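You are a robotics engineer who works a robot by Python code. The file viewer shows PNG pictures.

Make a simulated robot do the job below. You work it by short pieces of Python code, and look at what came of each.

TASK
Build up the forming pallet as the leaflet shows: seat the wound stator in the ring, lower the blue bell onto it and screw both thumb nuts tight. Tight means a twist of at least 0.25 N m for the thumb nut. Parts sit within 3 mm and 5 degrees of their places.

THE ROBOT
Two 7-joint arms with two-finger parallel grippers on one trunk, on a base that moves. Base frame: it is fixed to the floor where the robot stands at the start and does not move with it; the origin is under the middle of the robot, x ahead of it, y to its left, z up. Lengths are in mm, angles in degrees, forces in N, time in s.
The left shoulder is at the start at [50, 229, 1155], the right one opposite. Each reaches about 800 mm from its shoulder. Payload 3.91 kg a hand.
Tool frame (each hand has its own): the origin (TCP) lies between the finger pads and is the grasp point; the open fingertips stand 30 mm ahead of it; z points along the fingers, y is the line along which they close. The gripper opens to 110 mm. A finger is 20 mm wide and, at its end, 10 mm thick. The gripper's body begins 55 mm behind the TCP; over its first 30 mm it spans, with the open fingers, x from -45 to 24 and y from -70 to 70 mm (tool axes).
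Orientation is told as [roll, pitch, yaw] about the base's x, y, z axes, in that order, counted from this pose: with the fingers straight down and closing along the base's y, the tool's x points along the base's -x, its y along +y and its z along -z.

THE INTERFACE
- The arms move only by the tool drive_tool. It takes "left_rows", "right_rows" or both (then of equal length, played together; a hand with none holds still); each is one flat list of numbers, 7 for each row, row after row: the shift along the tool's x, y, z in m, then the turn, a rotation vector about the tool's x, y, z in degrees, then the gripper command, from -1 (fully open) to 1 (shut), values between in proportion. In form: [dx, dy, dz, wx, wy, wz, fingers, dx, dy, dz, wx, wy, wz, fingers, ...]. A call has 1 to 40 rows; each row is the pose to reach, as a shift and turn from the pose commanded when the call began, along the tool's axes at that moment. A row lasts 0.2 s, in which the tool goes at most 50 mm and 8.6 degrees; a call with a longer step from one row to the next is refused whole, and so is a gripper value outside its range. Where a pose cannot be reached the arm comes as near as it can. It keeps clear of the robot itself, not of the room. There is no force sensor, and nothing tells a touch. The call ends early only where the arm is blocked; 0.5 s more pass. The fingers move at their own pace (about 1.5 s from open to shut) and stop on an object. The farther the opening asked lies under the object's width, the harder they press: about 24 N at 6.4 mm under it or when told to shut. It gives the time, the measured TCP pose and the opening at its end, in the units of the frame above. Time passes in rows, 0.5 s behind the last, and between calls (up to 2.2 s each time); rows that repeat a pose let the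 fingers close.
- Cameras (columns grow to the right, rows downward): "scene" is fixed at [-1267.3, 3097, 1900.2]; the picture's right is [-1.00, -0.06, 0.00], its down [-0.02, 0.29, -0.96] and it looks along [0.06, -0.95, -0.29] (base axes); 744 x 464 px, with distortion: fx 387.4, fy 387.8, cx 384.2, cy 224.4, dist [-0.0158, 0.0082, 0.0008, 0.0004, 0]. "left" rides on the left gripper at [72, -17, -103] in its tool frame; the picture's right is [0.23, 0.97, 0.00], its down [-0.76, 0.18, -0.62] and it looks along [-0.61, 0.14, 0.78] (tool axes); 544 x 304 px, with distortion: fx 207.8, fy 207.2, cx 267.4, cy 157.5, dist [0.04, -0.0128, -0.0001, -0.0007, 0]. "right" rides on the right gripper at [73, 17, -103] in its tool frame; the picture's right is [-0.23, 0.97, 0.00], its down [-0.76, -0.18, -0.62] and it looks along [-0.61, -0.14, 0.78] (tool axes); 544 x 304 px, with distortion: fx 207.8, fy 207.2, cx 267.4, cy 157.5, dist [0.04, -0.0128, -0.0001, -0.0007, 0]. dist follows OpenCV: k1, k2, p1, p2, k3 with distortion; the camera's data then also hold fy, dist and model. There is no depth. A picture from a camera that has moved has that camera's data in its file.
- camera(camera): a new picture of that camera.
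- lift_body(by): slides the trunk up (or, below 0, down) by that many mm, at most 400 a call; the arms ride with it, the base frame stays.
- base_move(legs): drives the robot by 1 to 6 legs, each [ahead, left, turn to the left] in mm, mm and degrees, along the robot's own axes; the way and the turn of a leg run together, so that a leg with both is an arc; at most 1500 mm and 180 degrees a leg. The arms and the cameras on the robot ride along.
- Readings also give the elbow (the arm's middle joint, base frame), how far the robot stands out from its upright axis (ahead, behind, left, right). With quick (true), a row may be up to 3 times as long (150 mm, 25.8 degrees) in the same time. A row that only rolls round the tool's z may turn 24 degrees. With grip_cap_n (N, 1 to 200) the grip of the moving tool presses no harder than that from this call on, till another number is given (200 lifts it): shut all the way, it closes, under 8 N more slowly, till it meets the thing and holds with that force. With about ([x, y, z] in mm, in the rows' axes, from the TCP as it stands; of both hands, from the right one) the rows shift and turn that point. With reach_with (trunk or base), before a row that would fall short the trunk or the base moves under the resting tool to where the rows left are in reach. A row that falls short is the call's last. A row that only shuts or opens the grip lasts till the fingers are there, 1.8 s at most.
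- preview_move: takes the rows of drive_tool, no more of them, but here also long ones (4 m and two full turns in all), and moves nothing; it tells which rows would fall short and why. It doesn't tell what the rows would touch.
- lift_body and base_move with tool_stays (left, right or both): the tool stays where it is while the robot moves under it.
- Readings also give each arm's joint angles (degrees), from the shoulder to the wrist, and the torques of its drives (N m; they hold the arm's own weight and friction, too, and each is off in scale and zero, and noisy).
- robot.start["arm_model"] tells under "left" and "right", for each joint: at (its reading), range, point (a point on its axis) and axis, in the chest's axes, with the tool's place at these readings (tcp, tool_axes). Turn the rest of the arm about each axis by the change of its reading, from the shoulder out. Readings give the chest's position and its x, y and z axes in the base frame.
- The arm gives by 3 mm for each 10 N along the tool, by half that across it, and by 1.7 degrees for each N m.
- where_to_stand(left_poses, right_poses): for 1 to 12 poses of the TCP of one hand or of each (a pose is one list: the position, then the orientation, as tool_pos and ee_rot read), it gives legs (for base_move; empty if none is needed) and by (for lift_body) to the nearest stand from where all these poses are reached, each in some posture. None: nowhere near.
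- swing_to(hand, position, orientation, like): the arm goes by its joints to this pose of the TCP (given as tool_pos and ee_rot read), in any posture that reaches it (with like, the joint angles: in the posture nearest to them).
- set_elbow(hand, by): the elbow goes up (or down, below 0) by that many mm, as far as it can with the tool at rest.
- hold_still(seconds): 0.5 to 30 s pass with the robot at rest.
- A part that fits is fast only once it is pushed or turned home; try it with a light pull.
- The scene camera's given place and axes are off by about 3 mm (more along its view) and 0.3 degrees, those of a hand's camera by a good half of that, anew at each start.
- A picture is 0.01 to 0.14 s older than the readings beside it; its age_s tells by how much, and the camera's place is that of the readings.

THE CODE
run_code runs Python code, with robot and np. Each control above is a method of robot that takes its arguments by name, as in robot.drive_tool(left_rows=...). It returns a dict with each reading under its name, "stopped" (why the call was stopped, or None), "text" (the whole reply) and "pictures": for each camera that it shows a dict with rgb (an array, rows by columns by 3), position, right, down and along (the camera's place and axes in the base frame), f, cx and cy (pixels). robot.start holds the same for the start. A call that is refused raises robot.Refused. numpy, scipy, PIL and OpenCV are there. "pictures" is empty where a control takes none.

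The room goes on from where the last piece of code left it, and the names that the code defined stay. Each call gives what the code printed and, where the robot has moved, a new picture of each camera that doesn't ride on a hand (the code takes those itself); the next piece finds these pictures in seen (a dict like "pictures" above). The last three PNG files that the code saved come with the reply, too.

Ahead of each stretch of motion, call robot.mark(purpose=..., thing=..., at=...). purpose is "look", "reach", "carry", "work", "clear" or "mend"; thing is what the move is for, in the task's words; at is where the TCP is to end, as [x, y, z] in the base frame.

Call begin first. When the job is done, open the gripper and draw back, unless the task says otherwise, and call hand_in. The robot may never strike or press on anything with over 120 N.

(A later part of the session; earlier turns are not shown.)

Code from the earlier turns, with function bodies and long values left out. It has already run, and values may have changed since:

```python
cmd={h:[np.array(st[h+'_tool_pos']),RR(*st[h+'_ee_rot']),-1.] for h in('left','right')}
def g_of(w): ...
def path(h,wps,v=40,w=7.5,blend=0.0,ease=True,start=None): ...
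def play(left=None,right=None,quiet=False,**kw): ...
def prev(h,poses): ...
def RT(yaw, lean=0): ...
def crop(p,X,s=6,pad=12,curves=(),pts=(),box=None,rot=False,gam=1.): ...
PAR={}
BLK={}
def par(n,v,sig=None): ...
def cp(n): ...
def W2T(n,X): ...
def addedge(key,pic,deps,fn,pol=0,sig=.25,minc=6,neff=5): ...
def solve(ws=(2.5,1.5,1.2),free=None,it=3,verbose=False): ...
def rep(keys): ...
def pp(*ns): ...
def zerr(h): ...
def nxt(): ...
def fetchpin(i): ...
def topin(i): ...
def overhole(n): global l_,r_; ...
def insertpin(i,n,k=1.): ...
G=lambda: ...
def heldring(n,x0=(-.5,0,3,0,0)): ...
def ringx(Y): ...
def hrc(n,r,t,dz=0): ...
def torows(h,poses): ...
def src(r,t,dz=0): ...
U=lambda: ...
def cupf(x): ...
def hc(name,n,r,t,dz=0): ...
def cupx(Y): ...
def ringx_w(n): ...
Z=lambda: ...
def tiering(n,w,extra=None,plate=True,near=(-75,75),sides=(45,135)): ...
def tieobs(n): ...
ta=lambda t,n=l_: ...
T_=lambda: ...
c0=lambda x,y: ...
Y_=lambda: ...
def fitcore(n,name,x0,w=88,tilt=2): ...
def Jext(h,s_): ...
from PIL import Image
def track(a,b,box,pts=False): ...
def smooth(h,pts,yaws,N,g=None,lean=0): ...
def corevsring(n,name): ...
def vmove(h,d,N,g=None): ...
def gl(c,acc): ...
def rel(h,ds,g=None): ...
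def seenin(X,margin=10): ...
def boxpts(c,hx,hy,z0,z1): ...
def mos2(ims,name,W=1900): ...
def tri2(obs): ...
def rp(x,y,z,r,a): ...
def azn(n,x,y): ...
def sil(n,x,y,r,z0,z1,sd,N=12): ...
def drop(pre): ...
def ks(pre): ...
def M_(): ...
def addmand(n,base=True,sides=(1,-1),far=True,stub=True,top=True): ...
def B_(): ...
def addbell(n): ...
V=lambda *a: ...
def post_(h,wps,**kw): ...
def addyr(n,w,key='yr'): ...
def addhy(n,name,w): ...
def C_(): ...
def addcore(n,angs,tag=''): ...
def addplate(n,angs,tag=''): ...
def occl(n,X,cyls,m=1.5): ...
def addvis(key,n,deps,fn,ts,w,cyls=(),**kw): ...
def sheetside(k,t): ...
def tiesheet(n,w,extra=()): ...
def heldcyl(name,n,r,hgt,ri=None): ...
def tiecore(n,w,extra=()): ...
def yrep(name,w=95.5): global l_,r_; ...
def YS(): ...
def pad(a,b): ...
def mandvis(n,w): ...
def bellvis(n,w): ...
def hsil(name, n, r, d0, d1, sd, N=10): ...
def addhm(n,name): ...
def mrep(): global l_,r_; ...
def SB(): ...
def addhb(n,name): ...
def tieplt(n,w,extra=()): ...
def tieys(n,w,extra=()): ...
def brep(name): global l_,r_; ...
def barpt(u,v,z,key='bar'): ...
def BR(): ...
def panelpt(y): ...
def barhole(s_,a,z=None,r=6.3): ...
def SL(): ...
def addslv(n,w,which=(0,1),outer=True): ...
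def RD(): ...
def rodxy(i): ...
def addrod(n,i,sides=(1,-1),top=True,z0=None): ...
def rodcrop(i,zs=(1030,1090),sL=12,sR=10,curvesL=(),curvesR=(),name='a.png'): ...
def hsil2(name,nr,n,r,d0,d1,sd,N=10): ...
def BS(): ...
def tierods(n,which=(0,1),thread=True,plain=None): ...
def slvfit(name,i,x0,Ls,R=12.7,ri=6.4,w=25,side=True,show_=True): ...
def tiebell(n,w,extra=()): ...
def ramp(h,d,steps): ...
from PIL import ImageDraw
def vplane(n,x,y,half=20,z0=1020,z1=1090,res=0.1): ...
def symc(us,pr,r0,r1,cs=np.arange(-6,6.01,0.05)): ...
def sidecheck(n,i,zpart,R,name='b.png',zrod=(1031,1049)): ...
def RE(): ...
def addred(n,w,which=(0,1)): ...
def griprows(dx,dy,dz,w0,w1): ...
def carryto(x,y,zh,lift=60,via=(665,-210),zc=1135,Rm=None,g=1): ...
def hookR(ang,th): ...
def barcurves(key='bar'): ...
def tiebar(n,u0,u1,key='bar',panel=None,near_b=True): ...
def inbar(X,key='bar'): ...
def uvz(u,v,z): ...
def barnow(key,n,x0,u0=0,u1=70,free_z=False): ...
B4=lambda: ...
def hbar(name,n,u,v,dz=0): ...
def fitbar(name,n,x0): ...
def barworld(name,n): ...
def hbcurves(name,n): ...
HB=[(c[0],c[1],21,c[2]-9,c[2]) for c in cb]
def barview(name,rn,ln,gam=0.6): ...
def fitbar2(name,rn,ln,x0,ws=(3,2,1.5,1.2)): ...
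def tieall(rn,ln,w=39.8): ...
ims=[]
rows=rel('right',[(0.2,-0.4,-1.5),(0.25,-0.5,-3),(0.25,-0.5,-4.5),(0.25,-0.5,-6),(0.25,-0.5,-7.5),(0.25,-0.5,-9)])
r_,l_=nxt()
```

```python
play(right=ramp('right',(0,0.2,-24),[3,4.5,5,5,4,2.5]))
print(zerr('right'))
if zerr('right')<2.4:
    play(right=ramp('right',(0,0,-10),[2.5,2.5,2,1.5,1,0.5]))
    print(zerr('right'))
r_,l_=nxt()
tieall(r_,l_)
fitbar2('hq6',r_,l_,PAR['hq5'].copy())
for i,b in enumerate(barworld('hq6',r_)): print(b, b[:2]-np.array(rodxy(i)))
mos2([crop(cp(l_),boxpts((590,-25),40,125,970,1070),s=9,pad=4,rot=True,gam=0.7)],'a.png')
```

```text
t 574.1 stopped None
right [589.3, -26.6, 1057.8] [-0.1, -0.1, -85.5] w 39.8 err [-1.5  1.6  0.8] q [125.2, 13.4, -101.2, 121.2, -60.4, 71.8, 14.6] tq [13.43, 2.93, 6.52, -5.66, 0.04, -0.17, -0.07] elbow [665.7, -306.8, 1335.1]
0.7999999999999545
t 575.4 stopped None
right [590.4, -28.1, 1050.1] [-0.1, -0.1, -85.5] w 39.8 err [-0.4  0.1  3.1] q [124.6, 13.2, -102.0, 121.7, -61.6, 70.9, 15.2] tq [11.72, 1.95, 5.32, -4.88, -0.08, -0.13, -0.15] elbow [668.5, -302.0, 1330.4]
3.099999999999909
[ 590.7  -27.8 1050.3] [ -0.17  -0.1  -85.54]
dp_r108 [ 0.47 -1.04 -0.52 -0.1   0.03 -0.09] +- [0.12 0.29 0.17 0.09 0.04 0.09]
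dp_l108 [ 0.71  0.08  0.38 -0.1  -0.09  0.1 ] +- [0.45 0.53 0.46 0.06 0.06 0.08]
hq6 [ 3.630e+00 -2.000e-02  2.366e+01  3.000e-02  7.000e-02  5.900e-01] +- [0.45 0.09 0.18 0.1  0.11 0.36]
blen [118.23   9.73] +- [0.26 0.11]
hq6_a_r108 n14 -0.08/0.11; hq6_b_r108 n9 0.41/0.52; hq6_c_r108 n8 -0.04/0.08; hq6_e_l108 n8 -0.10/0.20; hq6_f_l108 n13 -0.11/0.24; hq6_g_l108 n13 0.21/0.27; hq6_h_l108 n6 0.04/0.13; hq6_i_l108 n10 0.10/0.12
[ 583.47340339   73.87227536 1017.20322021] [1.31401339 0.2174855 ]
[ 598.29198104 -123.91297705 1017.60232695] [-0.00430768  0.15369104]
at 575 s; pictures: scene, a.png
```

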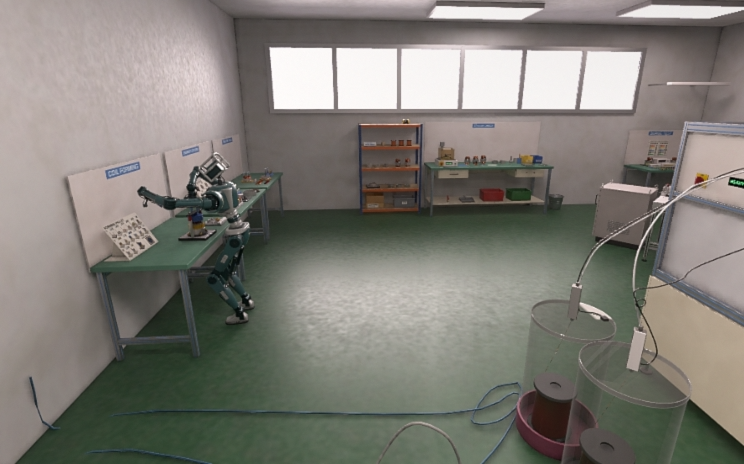

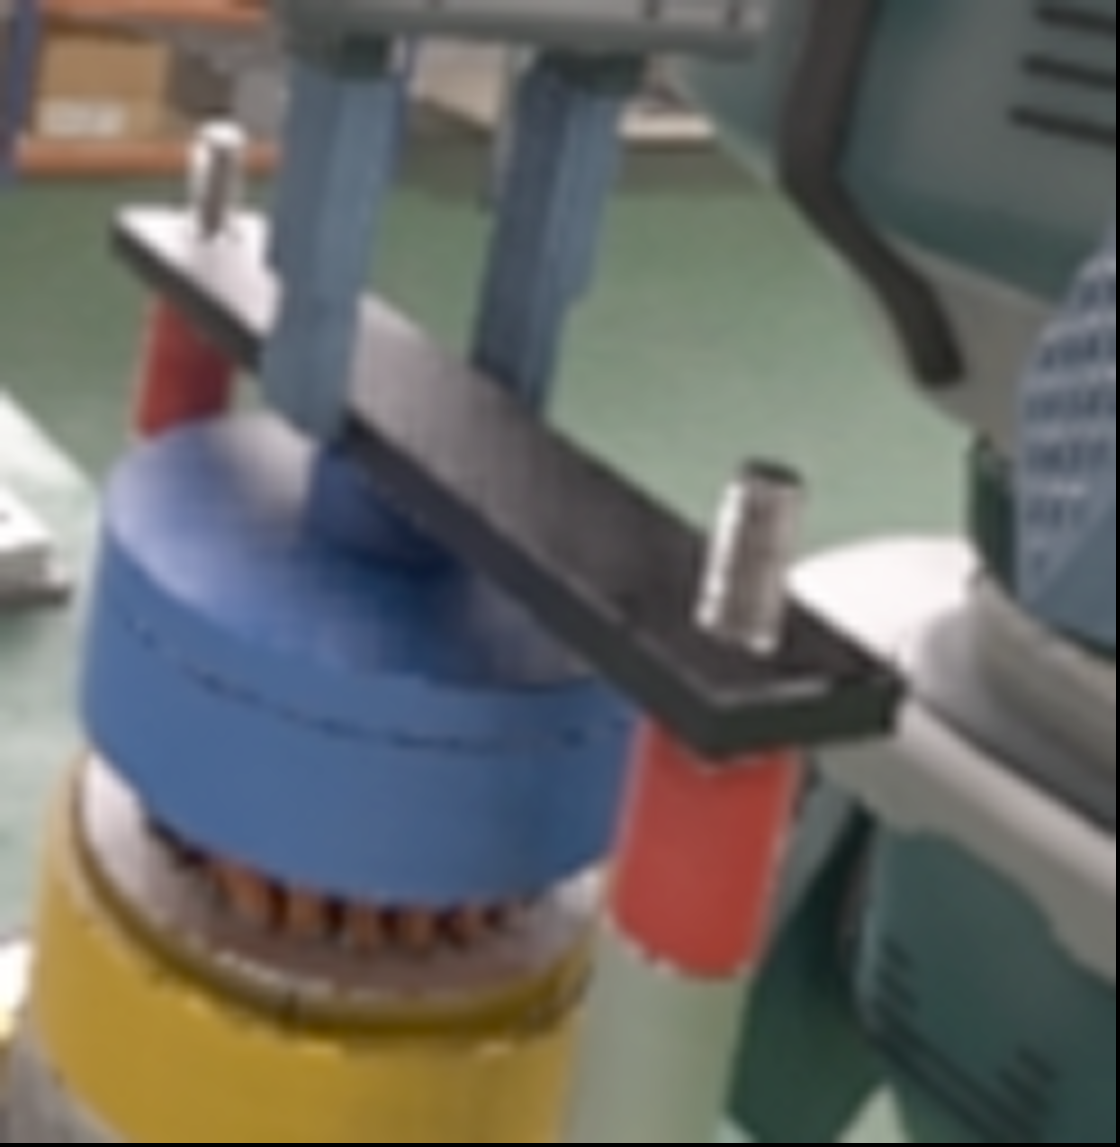

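```python
W0=V(712,-487,816)
out=seenin(W0); print(out)
```

```text
[('l4', [245, 134], 881), ('r2', [224, 109], 452), ('l5', [245, 135], 882), ('r3', [210, 90], 441), ('l6', [235, 132], 880), ('l7', [235, 133], 878), ('r7', [141, 178], 676), ('r7b', [141, 178], 676), ('l8', [235, 133], 878), ('l9', [234, 133], 879), ('l10', [234, 133], 879), ('l11', [235, 133], 879), ('l12', [234, 133], 879), ('l13', [234, 133], 879), ('l14', [235, 133], 879), ('l15', [235, 132], 879), ('l16', [234, 132], 880), ('l17', [234, 132], 879), ('l18', [235, 132], 880), ('l19', [235, 133], 880), ('l20', [235, 132], 879), ('l21', [235, 132], 880), ('l22', [235, 132], 880), ('l24', [235, 133], 880), ('l25', [235, 132], 880), ('l27', [235, 133], 880), ('l28', [235, 132], 880), ('r31', [151, 181], 681), ('l32', [235, 133], 879), ('l33', [235, 133], 879), ('l34', [235, 133], 879), ('l55', [501, 173], 586), ('l56', [515, 182], 571), ('l57', [523, 191], 567), ('l58', [528, 193], 562), ('l59', [501, 170], 587), ('l63', [498, 140], 607), ('l64', [516, 152], 587), ('l65', [532, 163], 575), ('r75', [368, 11], 329), ('r76', [368, 11], 330), ('r77', [368, 11], 329), ('r78', [368, 11], 330), ('r79', [383, 14], 292), ('l79', [314, 133], 931), ('l80', [314, 133], 932), ('l81', [314, 133], 932), ('l82', [314, 133], 932), ('l83', [315, 133], 932), ('l84', [315, 133], 932), ('r85', [326, 36], 314), ('l85', [315, 133], 932), ('l86', [315, 133], 932), ('l87', [314, 133], 932), ('l88', [315, 133], 932), ('l89', [315, 133], 932), ('l90', [315, 133], 932), ('l91', [314, 133], 932), ('l92', [315, 133], 932), ('l93', [315, 133], 932), ('l94', [315, 133], 932), ('l95', [314, 133], 932), ('l96', [315, 133], 932), ('l97', [315, 133], 932), ('l98', [300, 131], 921), ('l99', [300, 131], 921), ('l100', [300, 131], 921), ('l101',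 [300, 131], 922), ('r102', [88, 185], 367), ('l102', [300, 131], 921), ('l103', [300, 131], 921), ('r104', [86, 187], 367), ('l104', [300, 131], 923), ('l105', [343, 113], 858), ('l106', [344, 113], 858), ('l107', [343, 113], 858), ('l108', [344, 113], 858)]
at 575 s; pictures: none, as the robot has not moved
```

```python
B=boxpts((680,-470),75,75,805,840)
ims=[crop(cp(n),B,s=8,pad=3) for n in('r2','r3')]
mos2(ims,'a.png')
ims=[crop(cp(n),B,s=6,pad=3) for n in('r79','r85')]
mos2(ims,'b.png')
ims=[crop(cp(n),B,s=6,pad=3) for n in('r75','r102')]
mos2(ims,'c.png')
for n in('r2','r3','r75','r79','r85','r102'): print(n,np.round(cp(n)['position']))
```

```text
r2 [ 572. -329. 1216.]
r3 [ 617. -326. 1216.]
r75 [ 762. -377. 1123.]
r79 [ 762. -376. 1082.]
r85 [ 774. -427. 1119.]
r102 [ 969. -313. 1012.]
at 575 s; pictures: a.png, b.png, c.png
```

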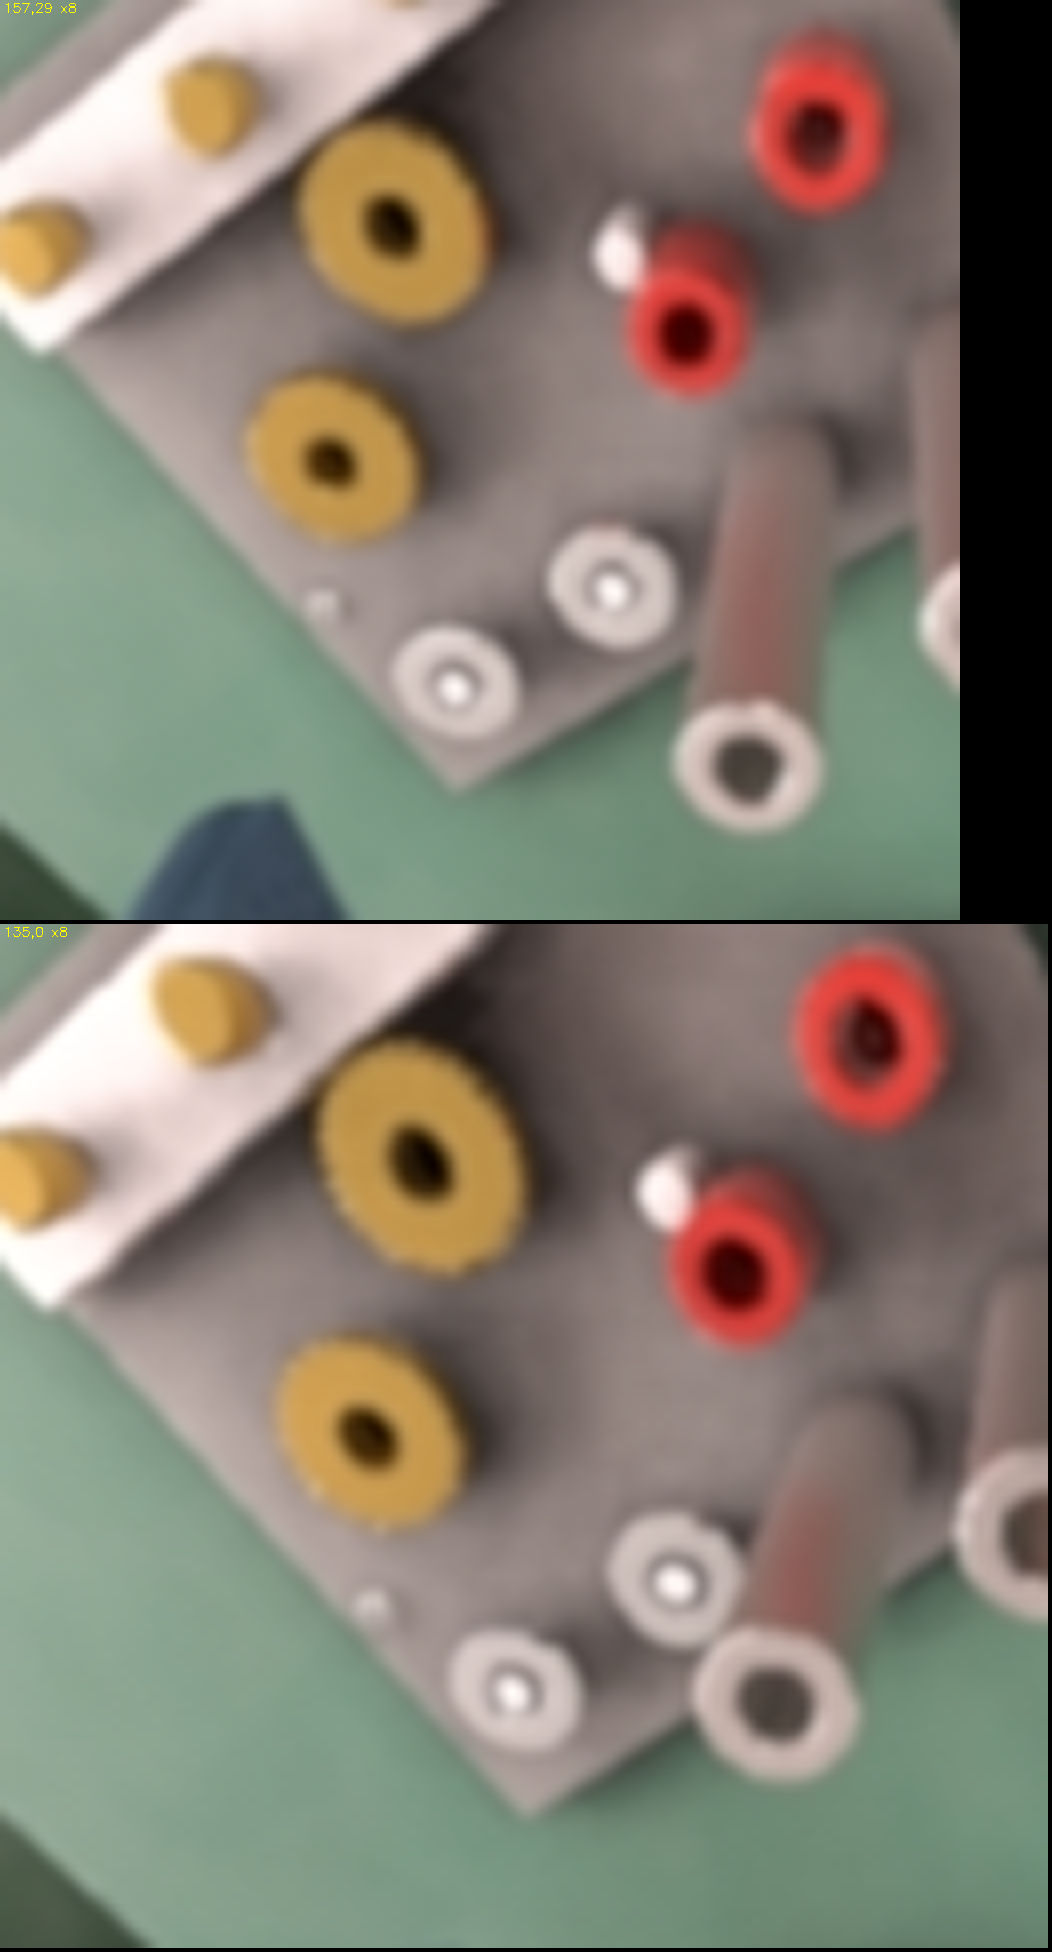

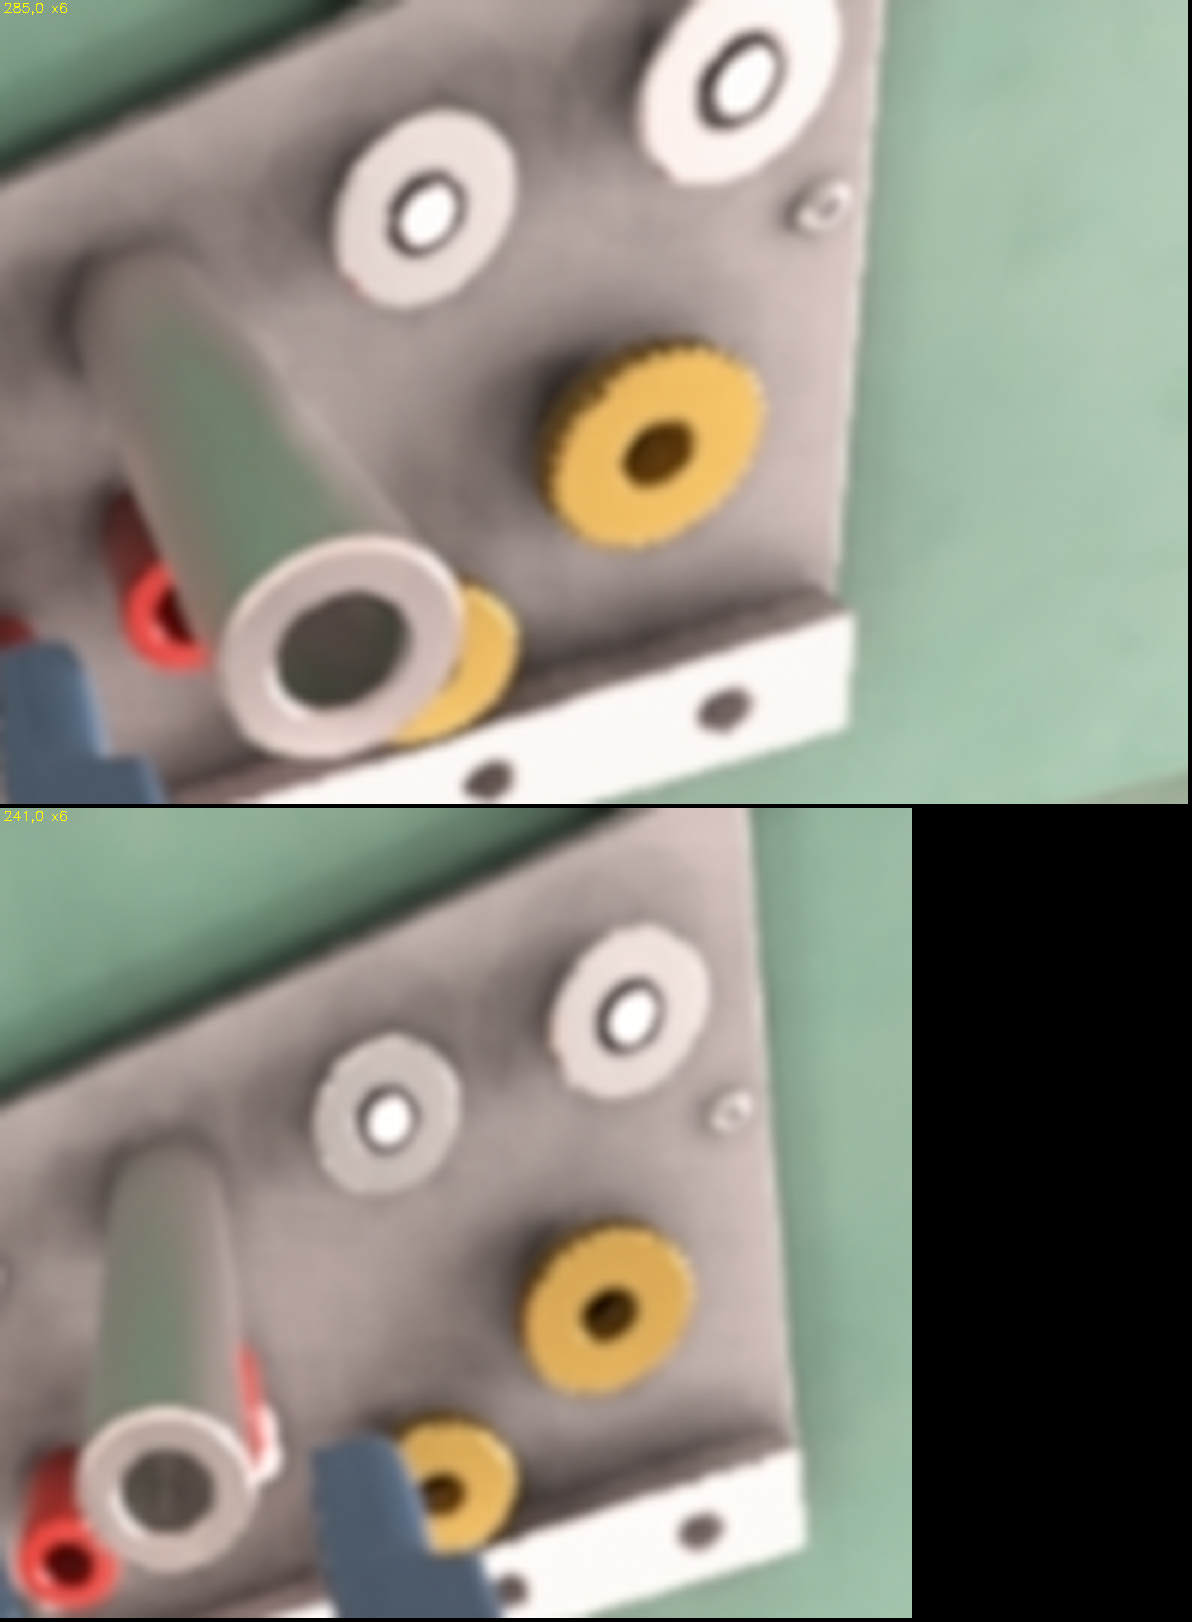

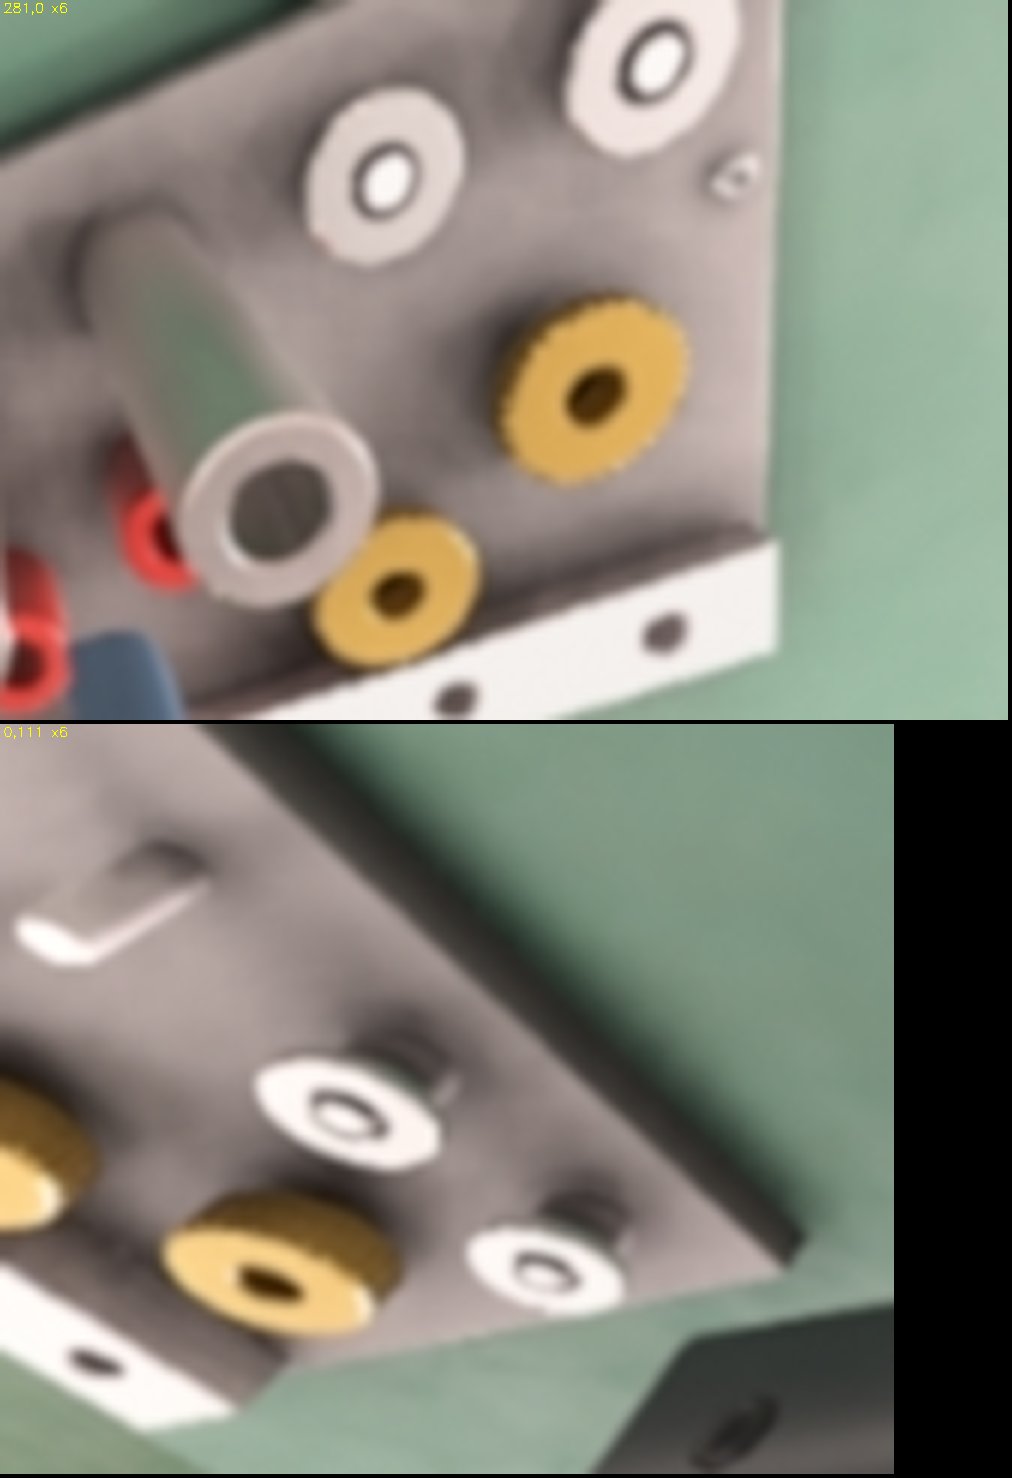

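```python
def uvc(n,x0,y0,s,u,v,yo=0): return np.array([x0+(u+.5)/s-.5,y0+(v-yo+.5)/s-.5])
w1=[('r2',uvc(0,157,29,8,612,588)),('r3',uvc(0,135,0,8,675,1580,924)),('r79',uvc(0,285,0,6,427,210)),('r85',uvc(0,241,0,6,387,1116,808)),('r75',uvc(0,281,0,6,385,178)),('r102',uvc(0,0,111,6,348,1115,724))]
w2=[('r2',uvc(0,157,29,8,455,683)),('r3',uvc(0,135,0,8,515,1690,924)),('r79',uvc(0,285,0,6,742,78)),('r85',uvc(0,241,0,6,630,1014,808)),('r75',uvc(0,281,0,6,655,62)),('r102',uvc(0,0,111,6,546,1272,724))]
n2=[('r2',uvc(0,157,29,8,331,462)),('r3',uvc(0,135,0,8,367,1438,924)),('r79',uvc(0,285,0,6,658,454)),('r85',uvc(0,241,0,6,609,1314,808)),('r75',uvc(0,281,0,6,596,395)),('r102',uvc(0,0,111,6,270,1283,724))]
for a in(w1,w2,n2): print(tri2(a))
print([k for k in PAR if not k.startswith('dp_')])
```

```text
(array([ 702.5719155 , -457.79559969,  826.94173321]), [[0.3, -0.1], [0.4, -0.0], [1.3, -0.2], [0.1, 0.9], [0.3, -0.6], [0.1, -0.3]])
(array([ 709.58131132, -507.30354087,  826.7715246 ]), [[0.3, -0.0], [0.1, -0.2], [1.3, -0.4], [0.0, 0.7], [0.2, -0.7], [-0.0, -0.3]])
(array([ 649.67956163, -502.46674136,  827.91222168]), [[0.2, -0.1], [0.2, -0.5], [1.3, -0.7], [-0.1, 0.6], [0.2, -0.5], [-0.3, -0.0]])
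['left', 'right', 'pal', 'nut1', 'nut2', 'red1', 'red2', 'cNL', 'cNR', 'rodLt', 'cFR', 'cFL', 'scr', 'fing', 'body', 'plate', 'sring', 'plyaw', 'hp', 'boss', 'hpyaw', 'ps', 'phr', 'pin1', 'pin2', 'pin3', 'pin4', 'rk1', 'rk2', 'rk3', 'try1', 'try2', 'hpin', 'pinl', 'hr', 'cup', 'sr2', 'hcup', 'sr3', 'stt', 'yr', 'hs0', 'hs1', 'hs2', 'hs3', 'hs4', 'hs5', 'hs6', 'hs7', 'md', 'bl', 'hy', 'hy2', 'core', 'sheet', 'hy3', 'hy4', 'ys', 'hm', 'hm2', 'hm3', 'stub', 'hb', 'hb2', 'hb3', 'plt', 'hb4', 'hb5', 'hb6', 'bar', 'panel', 'slv', 'rod', 'bs', 'rr', 'hv', 'hv2', 'hv3', 'hv4', 'hv5', 'red', 'hr1', 'hr2', 'bar2', 'bar3', 'bar4', 'barh', 'hq0', 'hq1', 'hq2', 'hq3', 'blen', 'hq4', 'hq5', 'hq6']
at 575 s; pictures: none, as the robot has not moved
```

```python
par('wa',[702.6,-457.8,709.6,-507.3,827,14.5,6.2]); par('nu',[612.9,-461,649.7,-502.5,827.5,18,5])
WA=lambda:PAR['wa']; NU=lambda:PAR['nu']
A=np.arange(0,360,12)
drop('wa');drop('nu')
for n in('r2','r3','r75','r79','r85','r102','r104'):
    for i in(0,1):
        if i==1 and n in('r75','r79'): continue
        if i==0 and n=='r3': continue
        addedge(f'wa{i}o_{n}',n,['wa'],lambda i=i:rp(WA()[2*i],WA()[2*i+1],WA()[4],WA()[5],A),neff=6)
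        if n in('r75','r79','r85'): addedge(f'wa{i}i_{n}',n,['wa'],lambda i=i:rp(WA()[2*i],WA()[2*i+1],WA()[4],WA()[6],A),neff=3)
    a0,_=azn(n,650,-502)
    addedge(f'nu1o_{n}',n,['nu'],lambda a0=a0:rp(NU()[2],NU()[3],NU()[4],NU()[5],a0+np.arange(90,271,10)),neff=4)
    addedge(f'nu1i_{n}',n,['nu'],lambda:rp(NU()[2],NU()[3],NU()[4],NU()[6],A),neff=4)
    if n in('r2','r3','r75'):
        addedge(f'nu0i_{n}',n,['nu'],lambda:rp(NU()[0],NU()[1],NU()[4],NU()[6],A),neff=4)
solve(ws=(2.5,1.5,1.2),free=['wa','nu']+['dp_'+n for n in('r75','r79','r85','r102','r104')]); pp('wa','nu'); rep(ks('wa')+ks('nu'))
cv_=[rp(WA()[2*i],WA()[2*i+1],WA()[4],r,A) for i in(0,1) for r in WA()[5:7]]+[rp(NU()[2*i],NU()[2*i+1],NU()[4],r,A) for i in(0,1) for r in NU()[5:7]]+[rp(NU()[2],NU()[3],812,NU()[5],A),rp(WA()[0],WA()[1],812,8,A)]
B=boxpts((680,-485),48,48,812,828)
mos2([crop(cp('r102'),B,s=10,pad=3,curves=cv_),crop(cp('r85'),B,s=8,pad=3,curves=cv_)],'a.png')
```

```text
wa [ 702.7  -458.01  709.79 -507.47  827.08   14.97    4.37] +- [0.15 0.16 0.16 0.2  0.31 0.05 0.09]
nu [ 612.98 -461.18  649.82 -502.71  828.19   18.28    5.92] +- [0.17 0.22 0.13 0.2  0.38 0.1  0.06]
wa0o_r2 n30 0.19/0.20; wa1o_r2 n30 0.20/0.20; wa1o_r3 n30 0.01/0.07; wa0o_r75 n30 -0.05/0.19; wa0i_r75 n30 0.15/0.42; wa0o_r79 n30 -0.19/0.37; wa0i_r79 n30 0.11/0.23; wa0o_r85 n30 0.19/0.21; wa0i_r85 n30 0.01/0.28; wa1o_r85 n30 -0.17/0.26; wa1i_r85 n30 -0.04/0.19; wa0o_r102 n30 0.07/0.19; wa1o_r102 n30 -0.05/0.18; wa0o_r104 n30 0.01/0.20; wa1o_r104 n30 0.20/0.20; nu1o_r2 n19 -0.06/0.19; nu1i_r2 n30 -0.29/0.29; nu0i_r2 n30 -0.07/0.07; nu1o_r3 n19 0.09/0.18; nu1i_r3 n30 0.01/0.24; nu0i_r3 n30 0.01/0.17; nu1o_r75 n19 -0.03/0.09; nu1i_r75 n30 0.06/0.06; nu0i_r75 n30 0.06/0.07; nu1o_r79 n19 0.08/0.18; nu1i_r79 n30 0.21/0.21; nu1o_r85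 n18 -0.13/0.20; nu1i_r85 n30 -0.04/0.07; nu1o_r102 n19 0.06/0.07; nu1i_r102 n30 -0.06/0.17; nu1o_r104 n19 0.07/0.17; nu1i_r104 n30 -0.17/0.18
at 575 s; pictures: a.png
```

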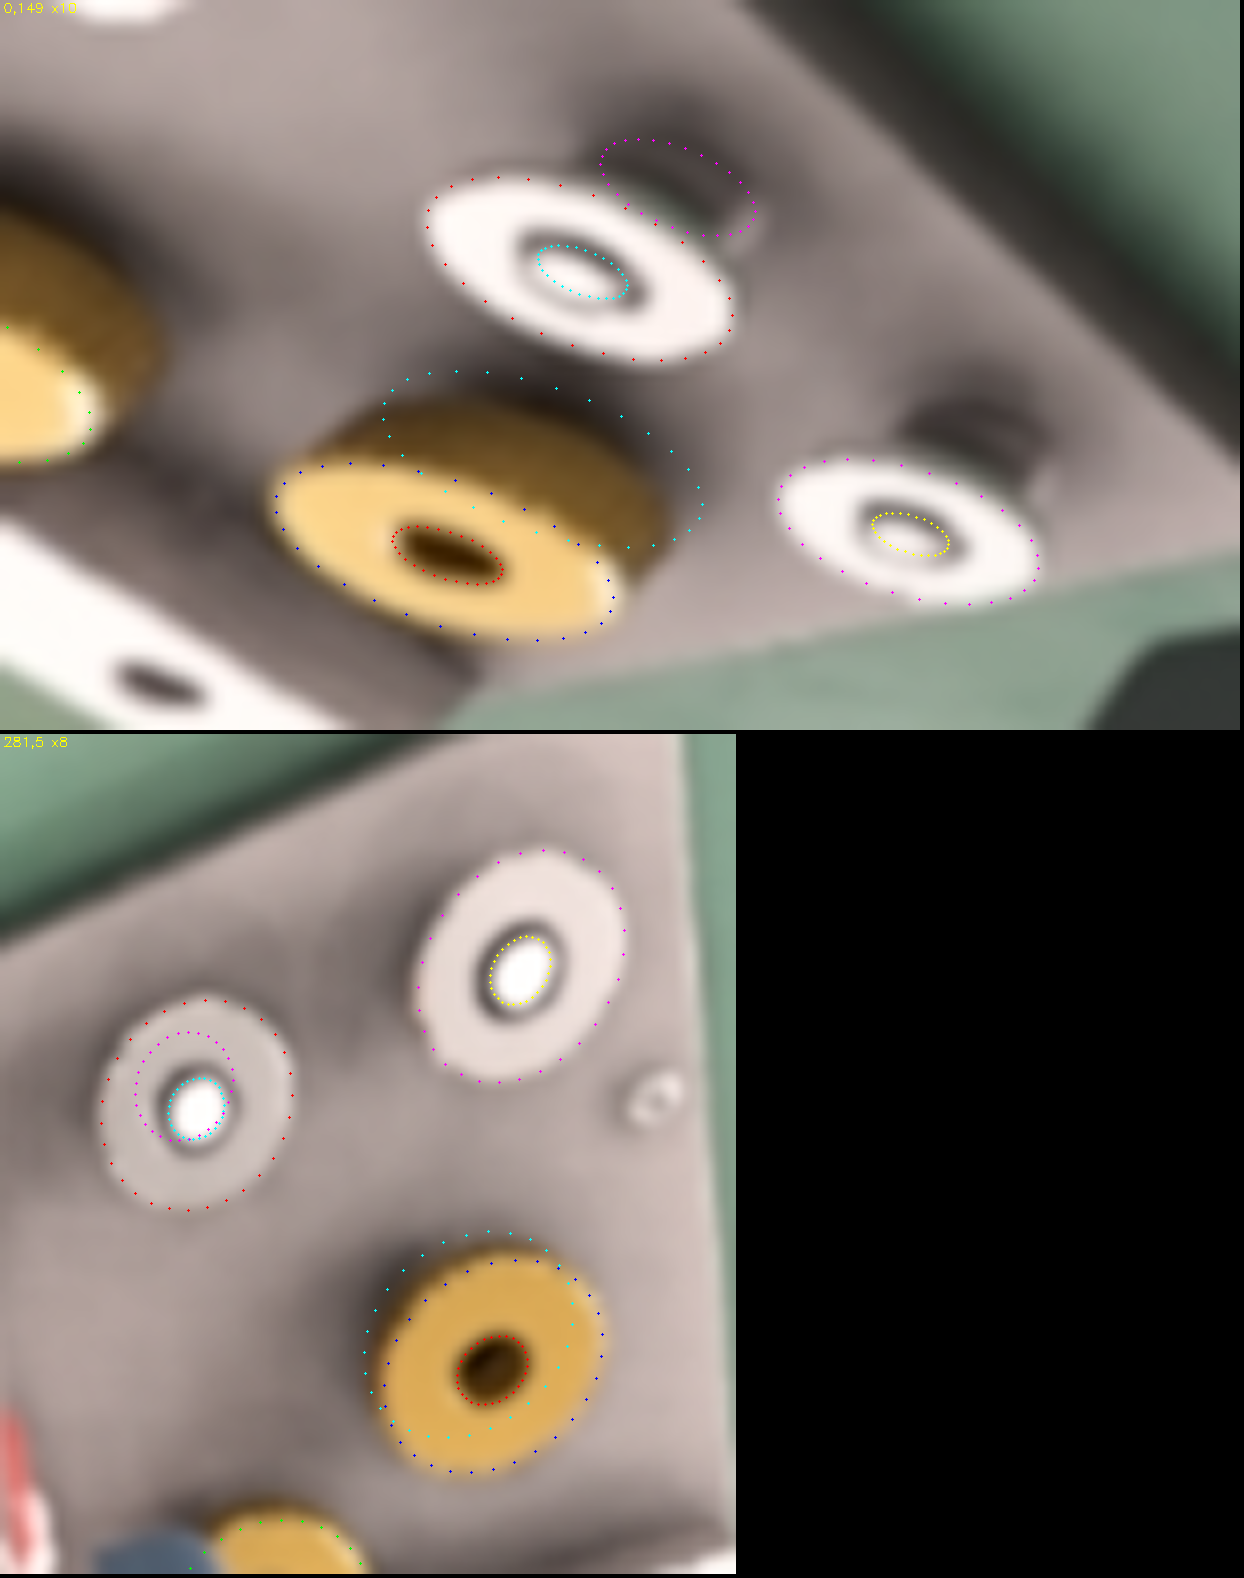

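```python
Rw=RT(-90,0)
robot.mark(purpose='clear',thing='black bar',at=[595,-35,1105])
rows=rel('right',[(0,0,1.5,g_of(46)),(0,0,2,g_of(54)),(0,0,8,g_of(54)),(0,0,28,g_of(54))])
rows2=path('right',[(V(600,-36,1112),Rw,g_of(50)),(V(690,-200,1095),Rw,g_of(46)),(V(702,-440,935),Rw,g_of(46)),(V(702,-458,905),Rw,g_of(46))],v=40,blend=35,start=rows[-1],ease=False)
rows3=[(V(702,-458,z),Rw,g_of(46)) for z in(890,882,878,877)]
allr=rows+rows2+rows3
print(len(allr)); r=prev('right',allr)
print(np.round([x[0] for x in allr]))
```

```text
22
every row is in reach
[[ 591.  -28. 1048.]
 [ 591.  -28. 1049.]
 [ 591.  -28. 1055.]
 [ 591.  -28. 1075.]
 [ 603.  -43. 1102.]
 [ 619.  -71. 1108.]
 [ 638. -105. 1105.]
 [ 657. -139. 1101.]
 [ 675. -174. 1097.]
 [ 688. -207. 1087.]
 [ 692. -240. 1068.]
 [ 694. -273. 1046.]
 [ 695. -306. 1025.]
 [ 697. -338. 1003.]
 [ 699. -371.  981.]
 [ 700. -404.  959.]
 [ 701. -434.  935.]
 [ 702. -458.  905.]
 [ 702. -458.  890.]
 [ 702. -458.  882.]
 [ 702. -458.  878.]
 [ 702. -458.  877.]]
at 575 s; pictures: scene
```

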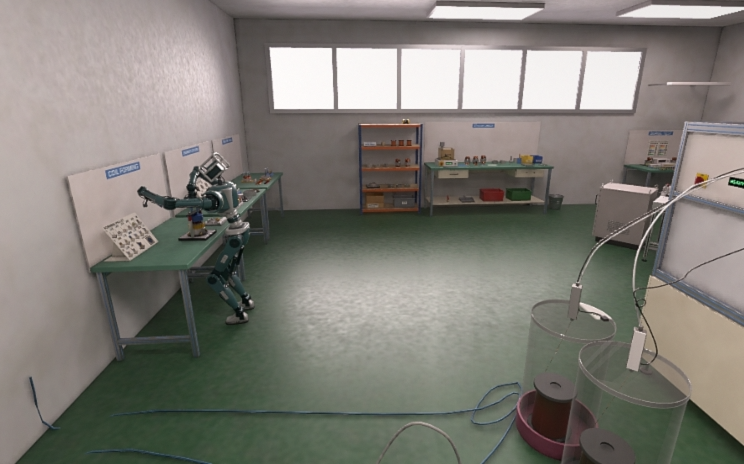

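```python
robot.mark(purpose='clear',thing='black bar',at=[603,-43,1102])
rows=rel('right',[(0,0,0,g_of(54)),(0,0,8,g_of(54)),(0,0,28,g_of(54))])
robot.mark(purpose='reach',thing='first washer',at=[702,-458,852.5])
play(right=rows+rows2+rows3)
r_,l_=nxt()
A=np.arange(0,360,12)
def tietray(n,w,ws_=(0,1),ns_=(0,1),extra=()):
    for i in ws_:
        addvis(f'wa{i}o{n}',n,['wa'],lambda a,i=i:rp(WA()[2*i],WA()[2*i+1],WA()[4],WA()[5],a),np.arange(0,360,10),w,extra,neff=6)
    for i in ns_:
        a0,_=azn(n,*NU()[2*i:2*i+2])
        addvis(f'nu{i}o{n}',n,['nu'],lambda a,i=i:rp(NU()[2*i],NU()[2*i+1],NU()[4],NU()[5],a),a0+np.arange(90,271,10),w,extra,neff=4)
        addvis(f'nu{i}i{n}',n,['nu'],lambda a,i=i:rp(NU()[2*i],NU()[2*i+1],NU()[4],NU()[6],a),np.arange(0,360,20),w,extra,neff=4)
tietray(r_,46)
solve(ws=(4,2,1.2),free=['dp_'+r_]); pp('dp_'+r_); rep([k for k in BLK if k.endswith(r_)])
print(cp(r_)['tcp'], W2T(r_,V(WA()[0],WA()[1],WA()[4])))
cv_=[rp(WA()[2*i],WA()[2*i+1],WA()[4],WA()[5],A) for i in(0,1)]+[rp(NU()[2*i],NU()[2*i+1],NU()[4],r,A) for i in(0,1) for r in NU()[5:7]]
mos2([crop(cp(r_),None,s=3,box=(0,0,544,260),curves=cv_),crop(cp(l_),boxpts((590,-25),40,125,970,1070),s=7,pad=4,rot=True,gam=0.7)],'a.png')
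```

```text
t 580.0 stopped None
right [701.7, -458.1, 878.5] [0.1, -0.2, -89.9] w 46.7 err [-0.3 -0.1  1.5] q [106.1, 96.1, -122.9, 118.6, -100.0, 76.1, -56.3] tq [4.96, -2.71, 5.56, 1.12, 0.01, -0.1, -0.06] elbow [453.4, -602.3, 1144.8]
[ 702.2 -458.6  878.7] [ 5.000e-02 -1.700e-01 -8.984e+01]
dp_r109 [ 0.22 -0.02 -0.36 -0.03 -0.12 -0.03] +- [0.14 0.17 0.25 0.1  0.09 0.08]
wa0or109#0_r109 n36 -0.12/0.22; wa1or109#0_r109 n36 -0.42/0.43; nu0or109#0_r109 n17 0.13/0.17; nu0ir109#0_r109 n18 0.37/0.37; nu1or109#0_r109 n3 -0.19/0.19
[ 702.8797355 -459.1375045  878.6239298] [[ 1.28644518 -0.2836497  51.54414975]]
at 580 s; pictures: scene, a.png
```

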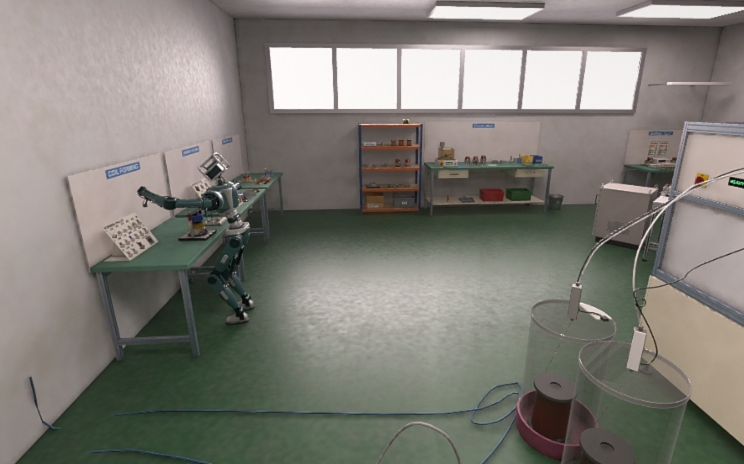

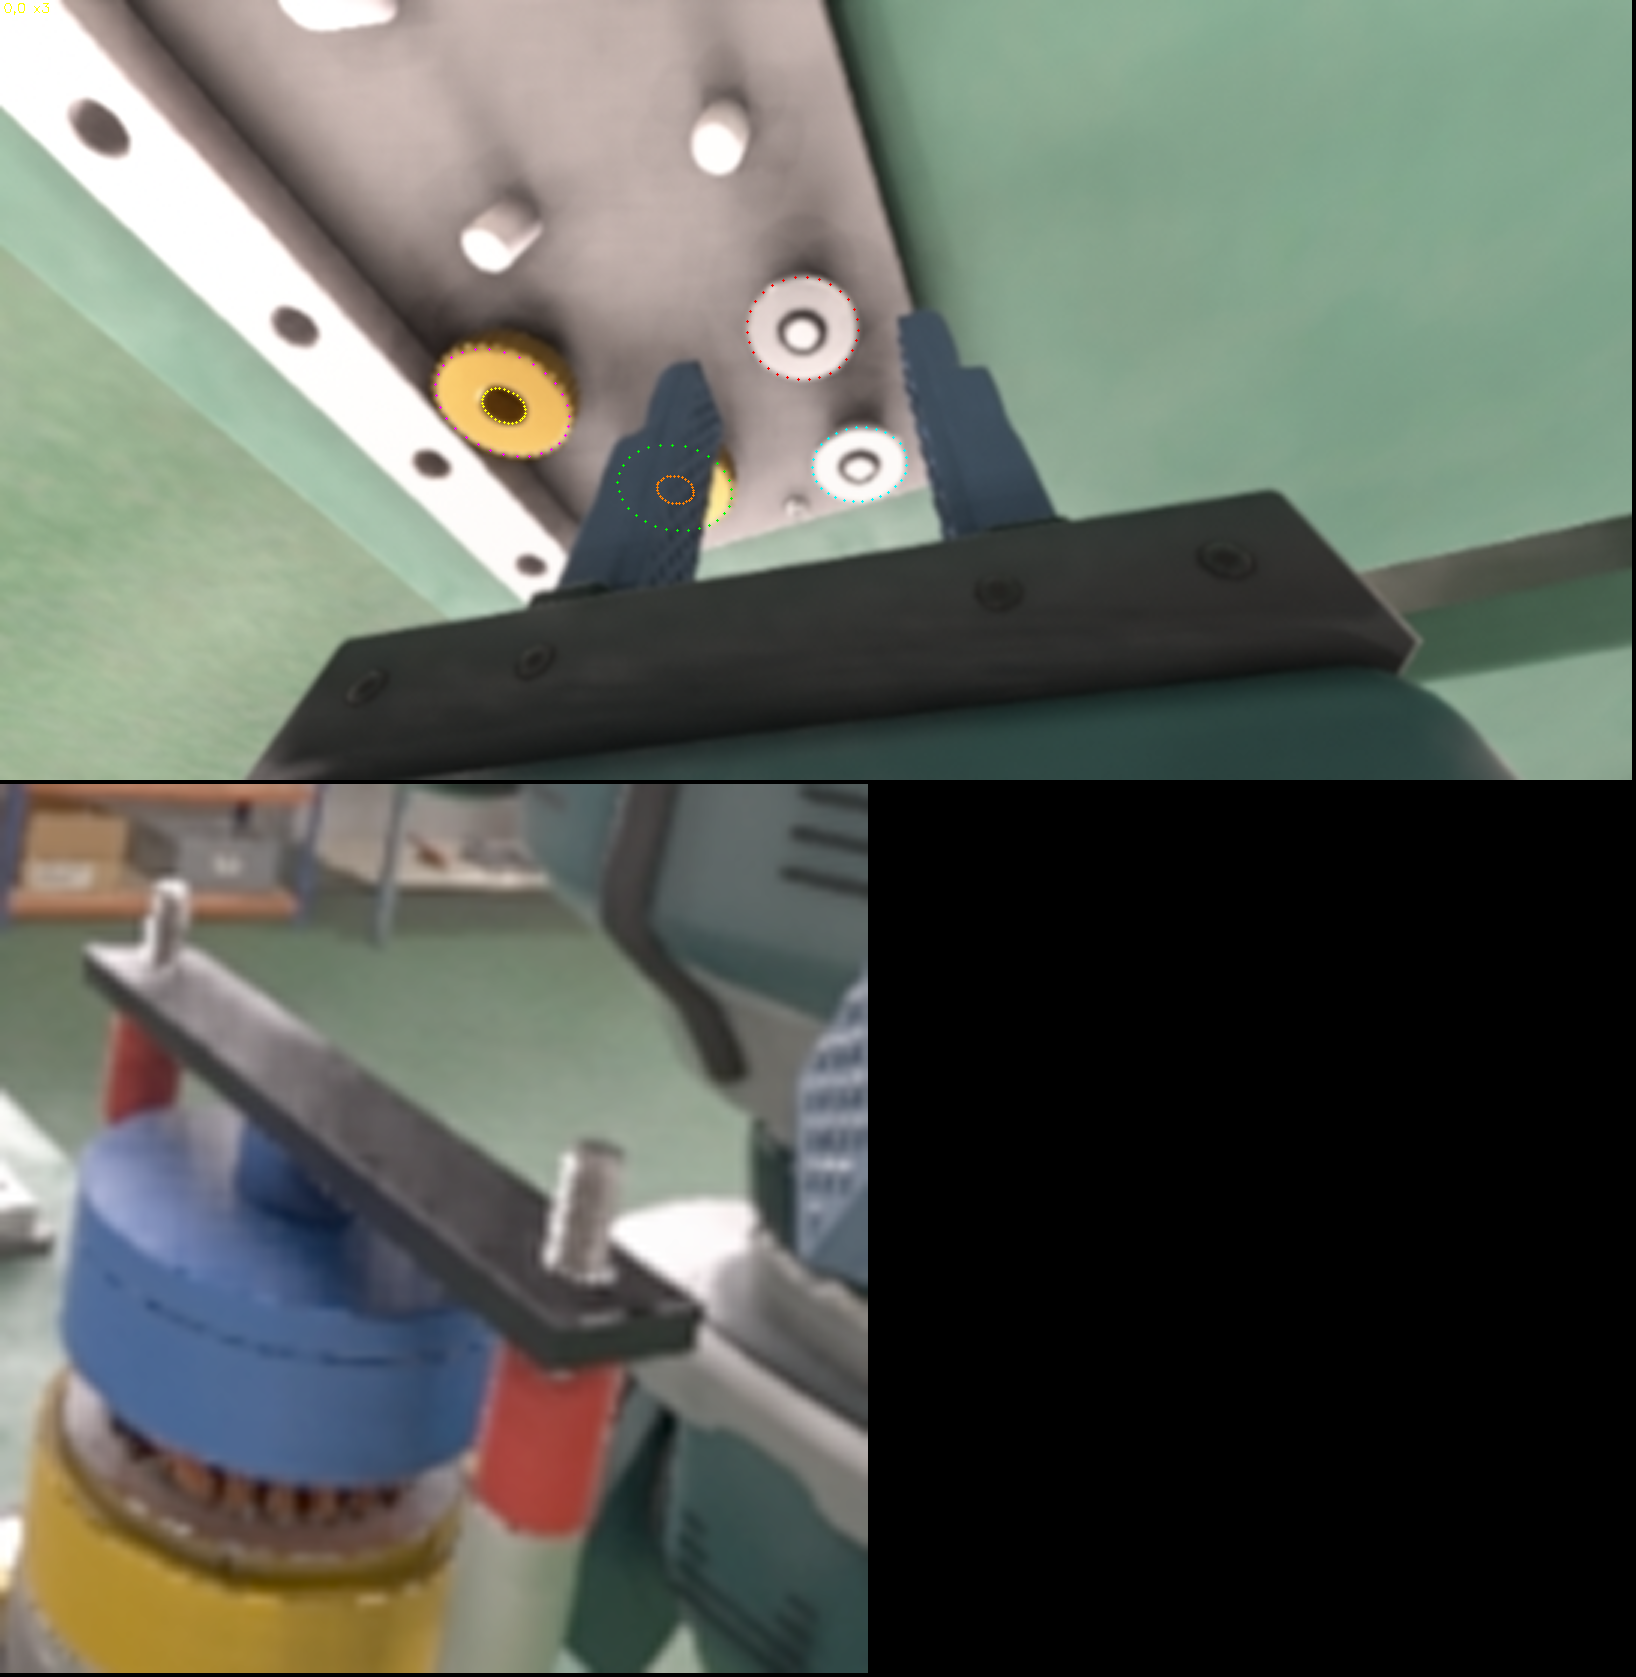

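```python
robot.mark(purpose='reach',thing='first washer',at=[701.8,-456.9,850.5])
play(right=griprows(-0.25,1.1,-26.5,44,36)[:7])
r_,l_=nxt()
def fitw(name,n,x0,w=30,free=True):
    par(name,x0,[2,1,2,3,3]); drop(name+'_')
    addedge(f'{name}_a_{n}',n,[name],lambda:hc(name,n,WA()[5],np.arange(-56,57,8)),neff=5)
    addedge(f'{name}_b_{n}',n,[name],lambda:hc(name,n,WA()[5],np.arange(140,236,8)),neff=5)
    addedge(f'{name}_h_{n}',n,[name,'whr'],lambda:hc(name,n,PAR['whr'][0],np.arange(0,360,15)),neff=5)
    solve(ws=(3,1.5,1.0),free=[name,'whr']); pp(name,'whr'); rep(ks(name+'_'))
par('whr',[6.5],[0.5])
fitw('hw0',r_,[0,0,24.5,0,0])
mos2([crop(cp(r_),hc('hw0',r_,30,A),s=10,pad=5,curves=[hc('hw0',r_,WA()[5],A),hc('hw0',r_,PAR['whr'][0],A)])],'a.png')
```

```text
t 582.0 stopped None
right [701.6, -457.1, 852.1] [0.1, -0.2, -89.9] w 28.5 err [-0.1 -0.2  1.6] q [102.9, 94.1, -125.5, 117.1, -101.8, 70.5, -55.0] tq [5.41, -1.83, 5.28, 0.81, 0.08, -0.06, -0.09] elbow [459.7, -602.2, 1145.2]
[ 701.3 -456.4  852.4] [  0.    -0.17 -89.88]
hw0 [ 0.27  0.13 24.95 -0.04 -0.04] +- [0.7  0.19 1.26 1.09 1.21]
whr [6.24] +- [0.1]
hw0_a_r110 n11 -0.03/0.17; hw0_b_r110 n12 0.00/0.05; hw0_h_r110 n17 0.06/0.22
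at 582 s; pictures: scene, a.png
```

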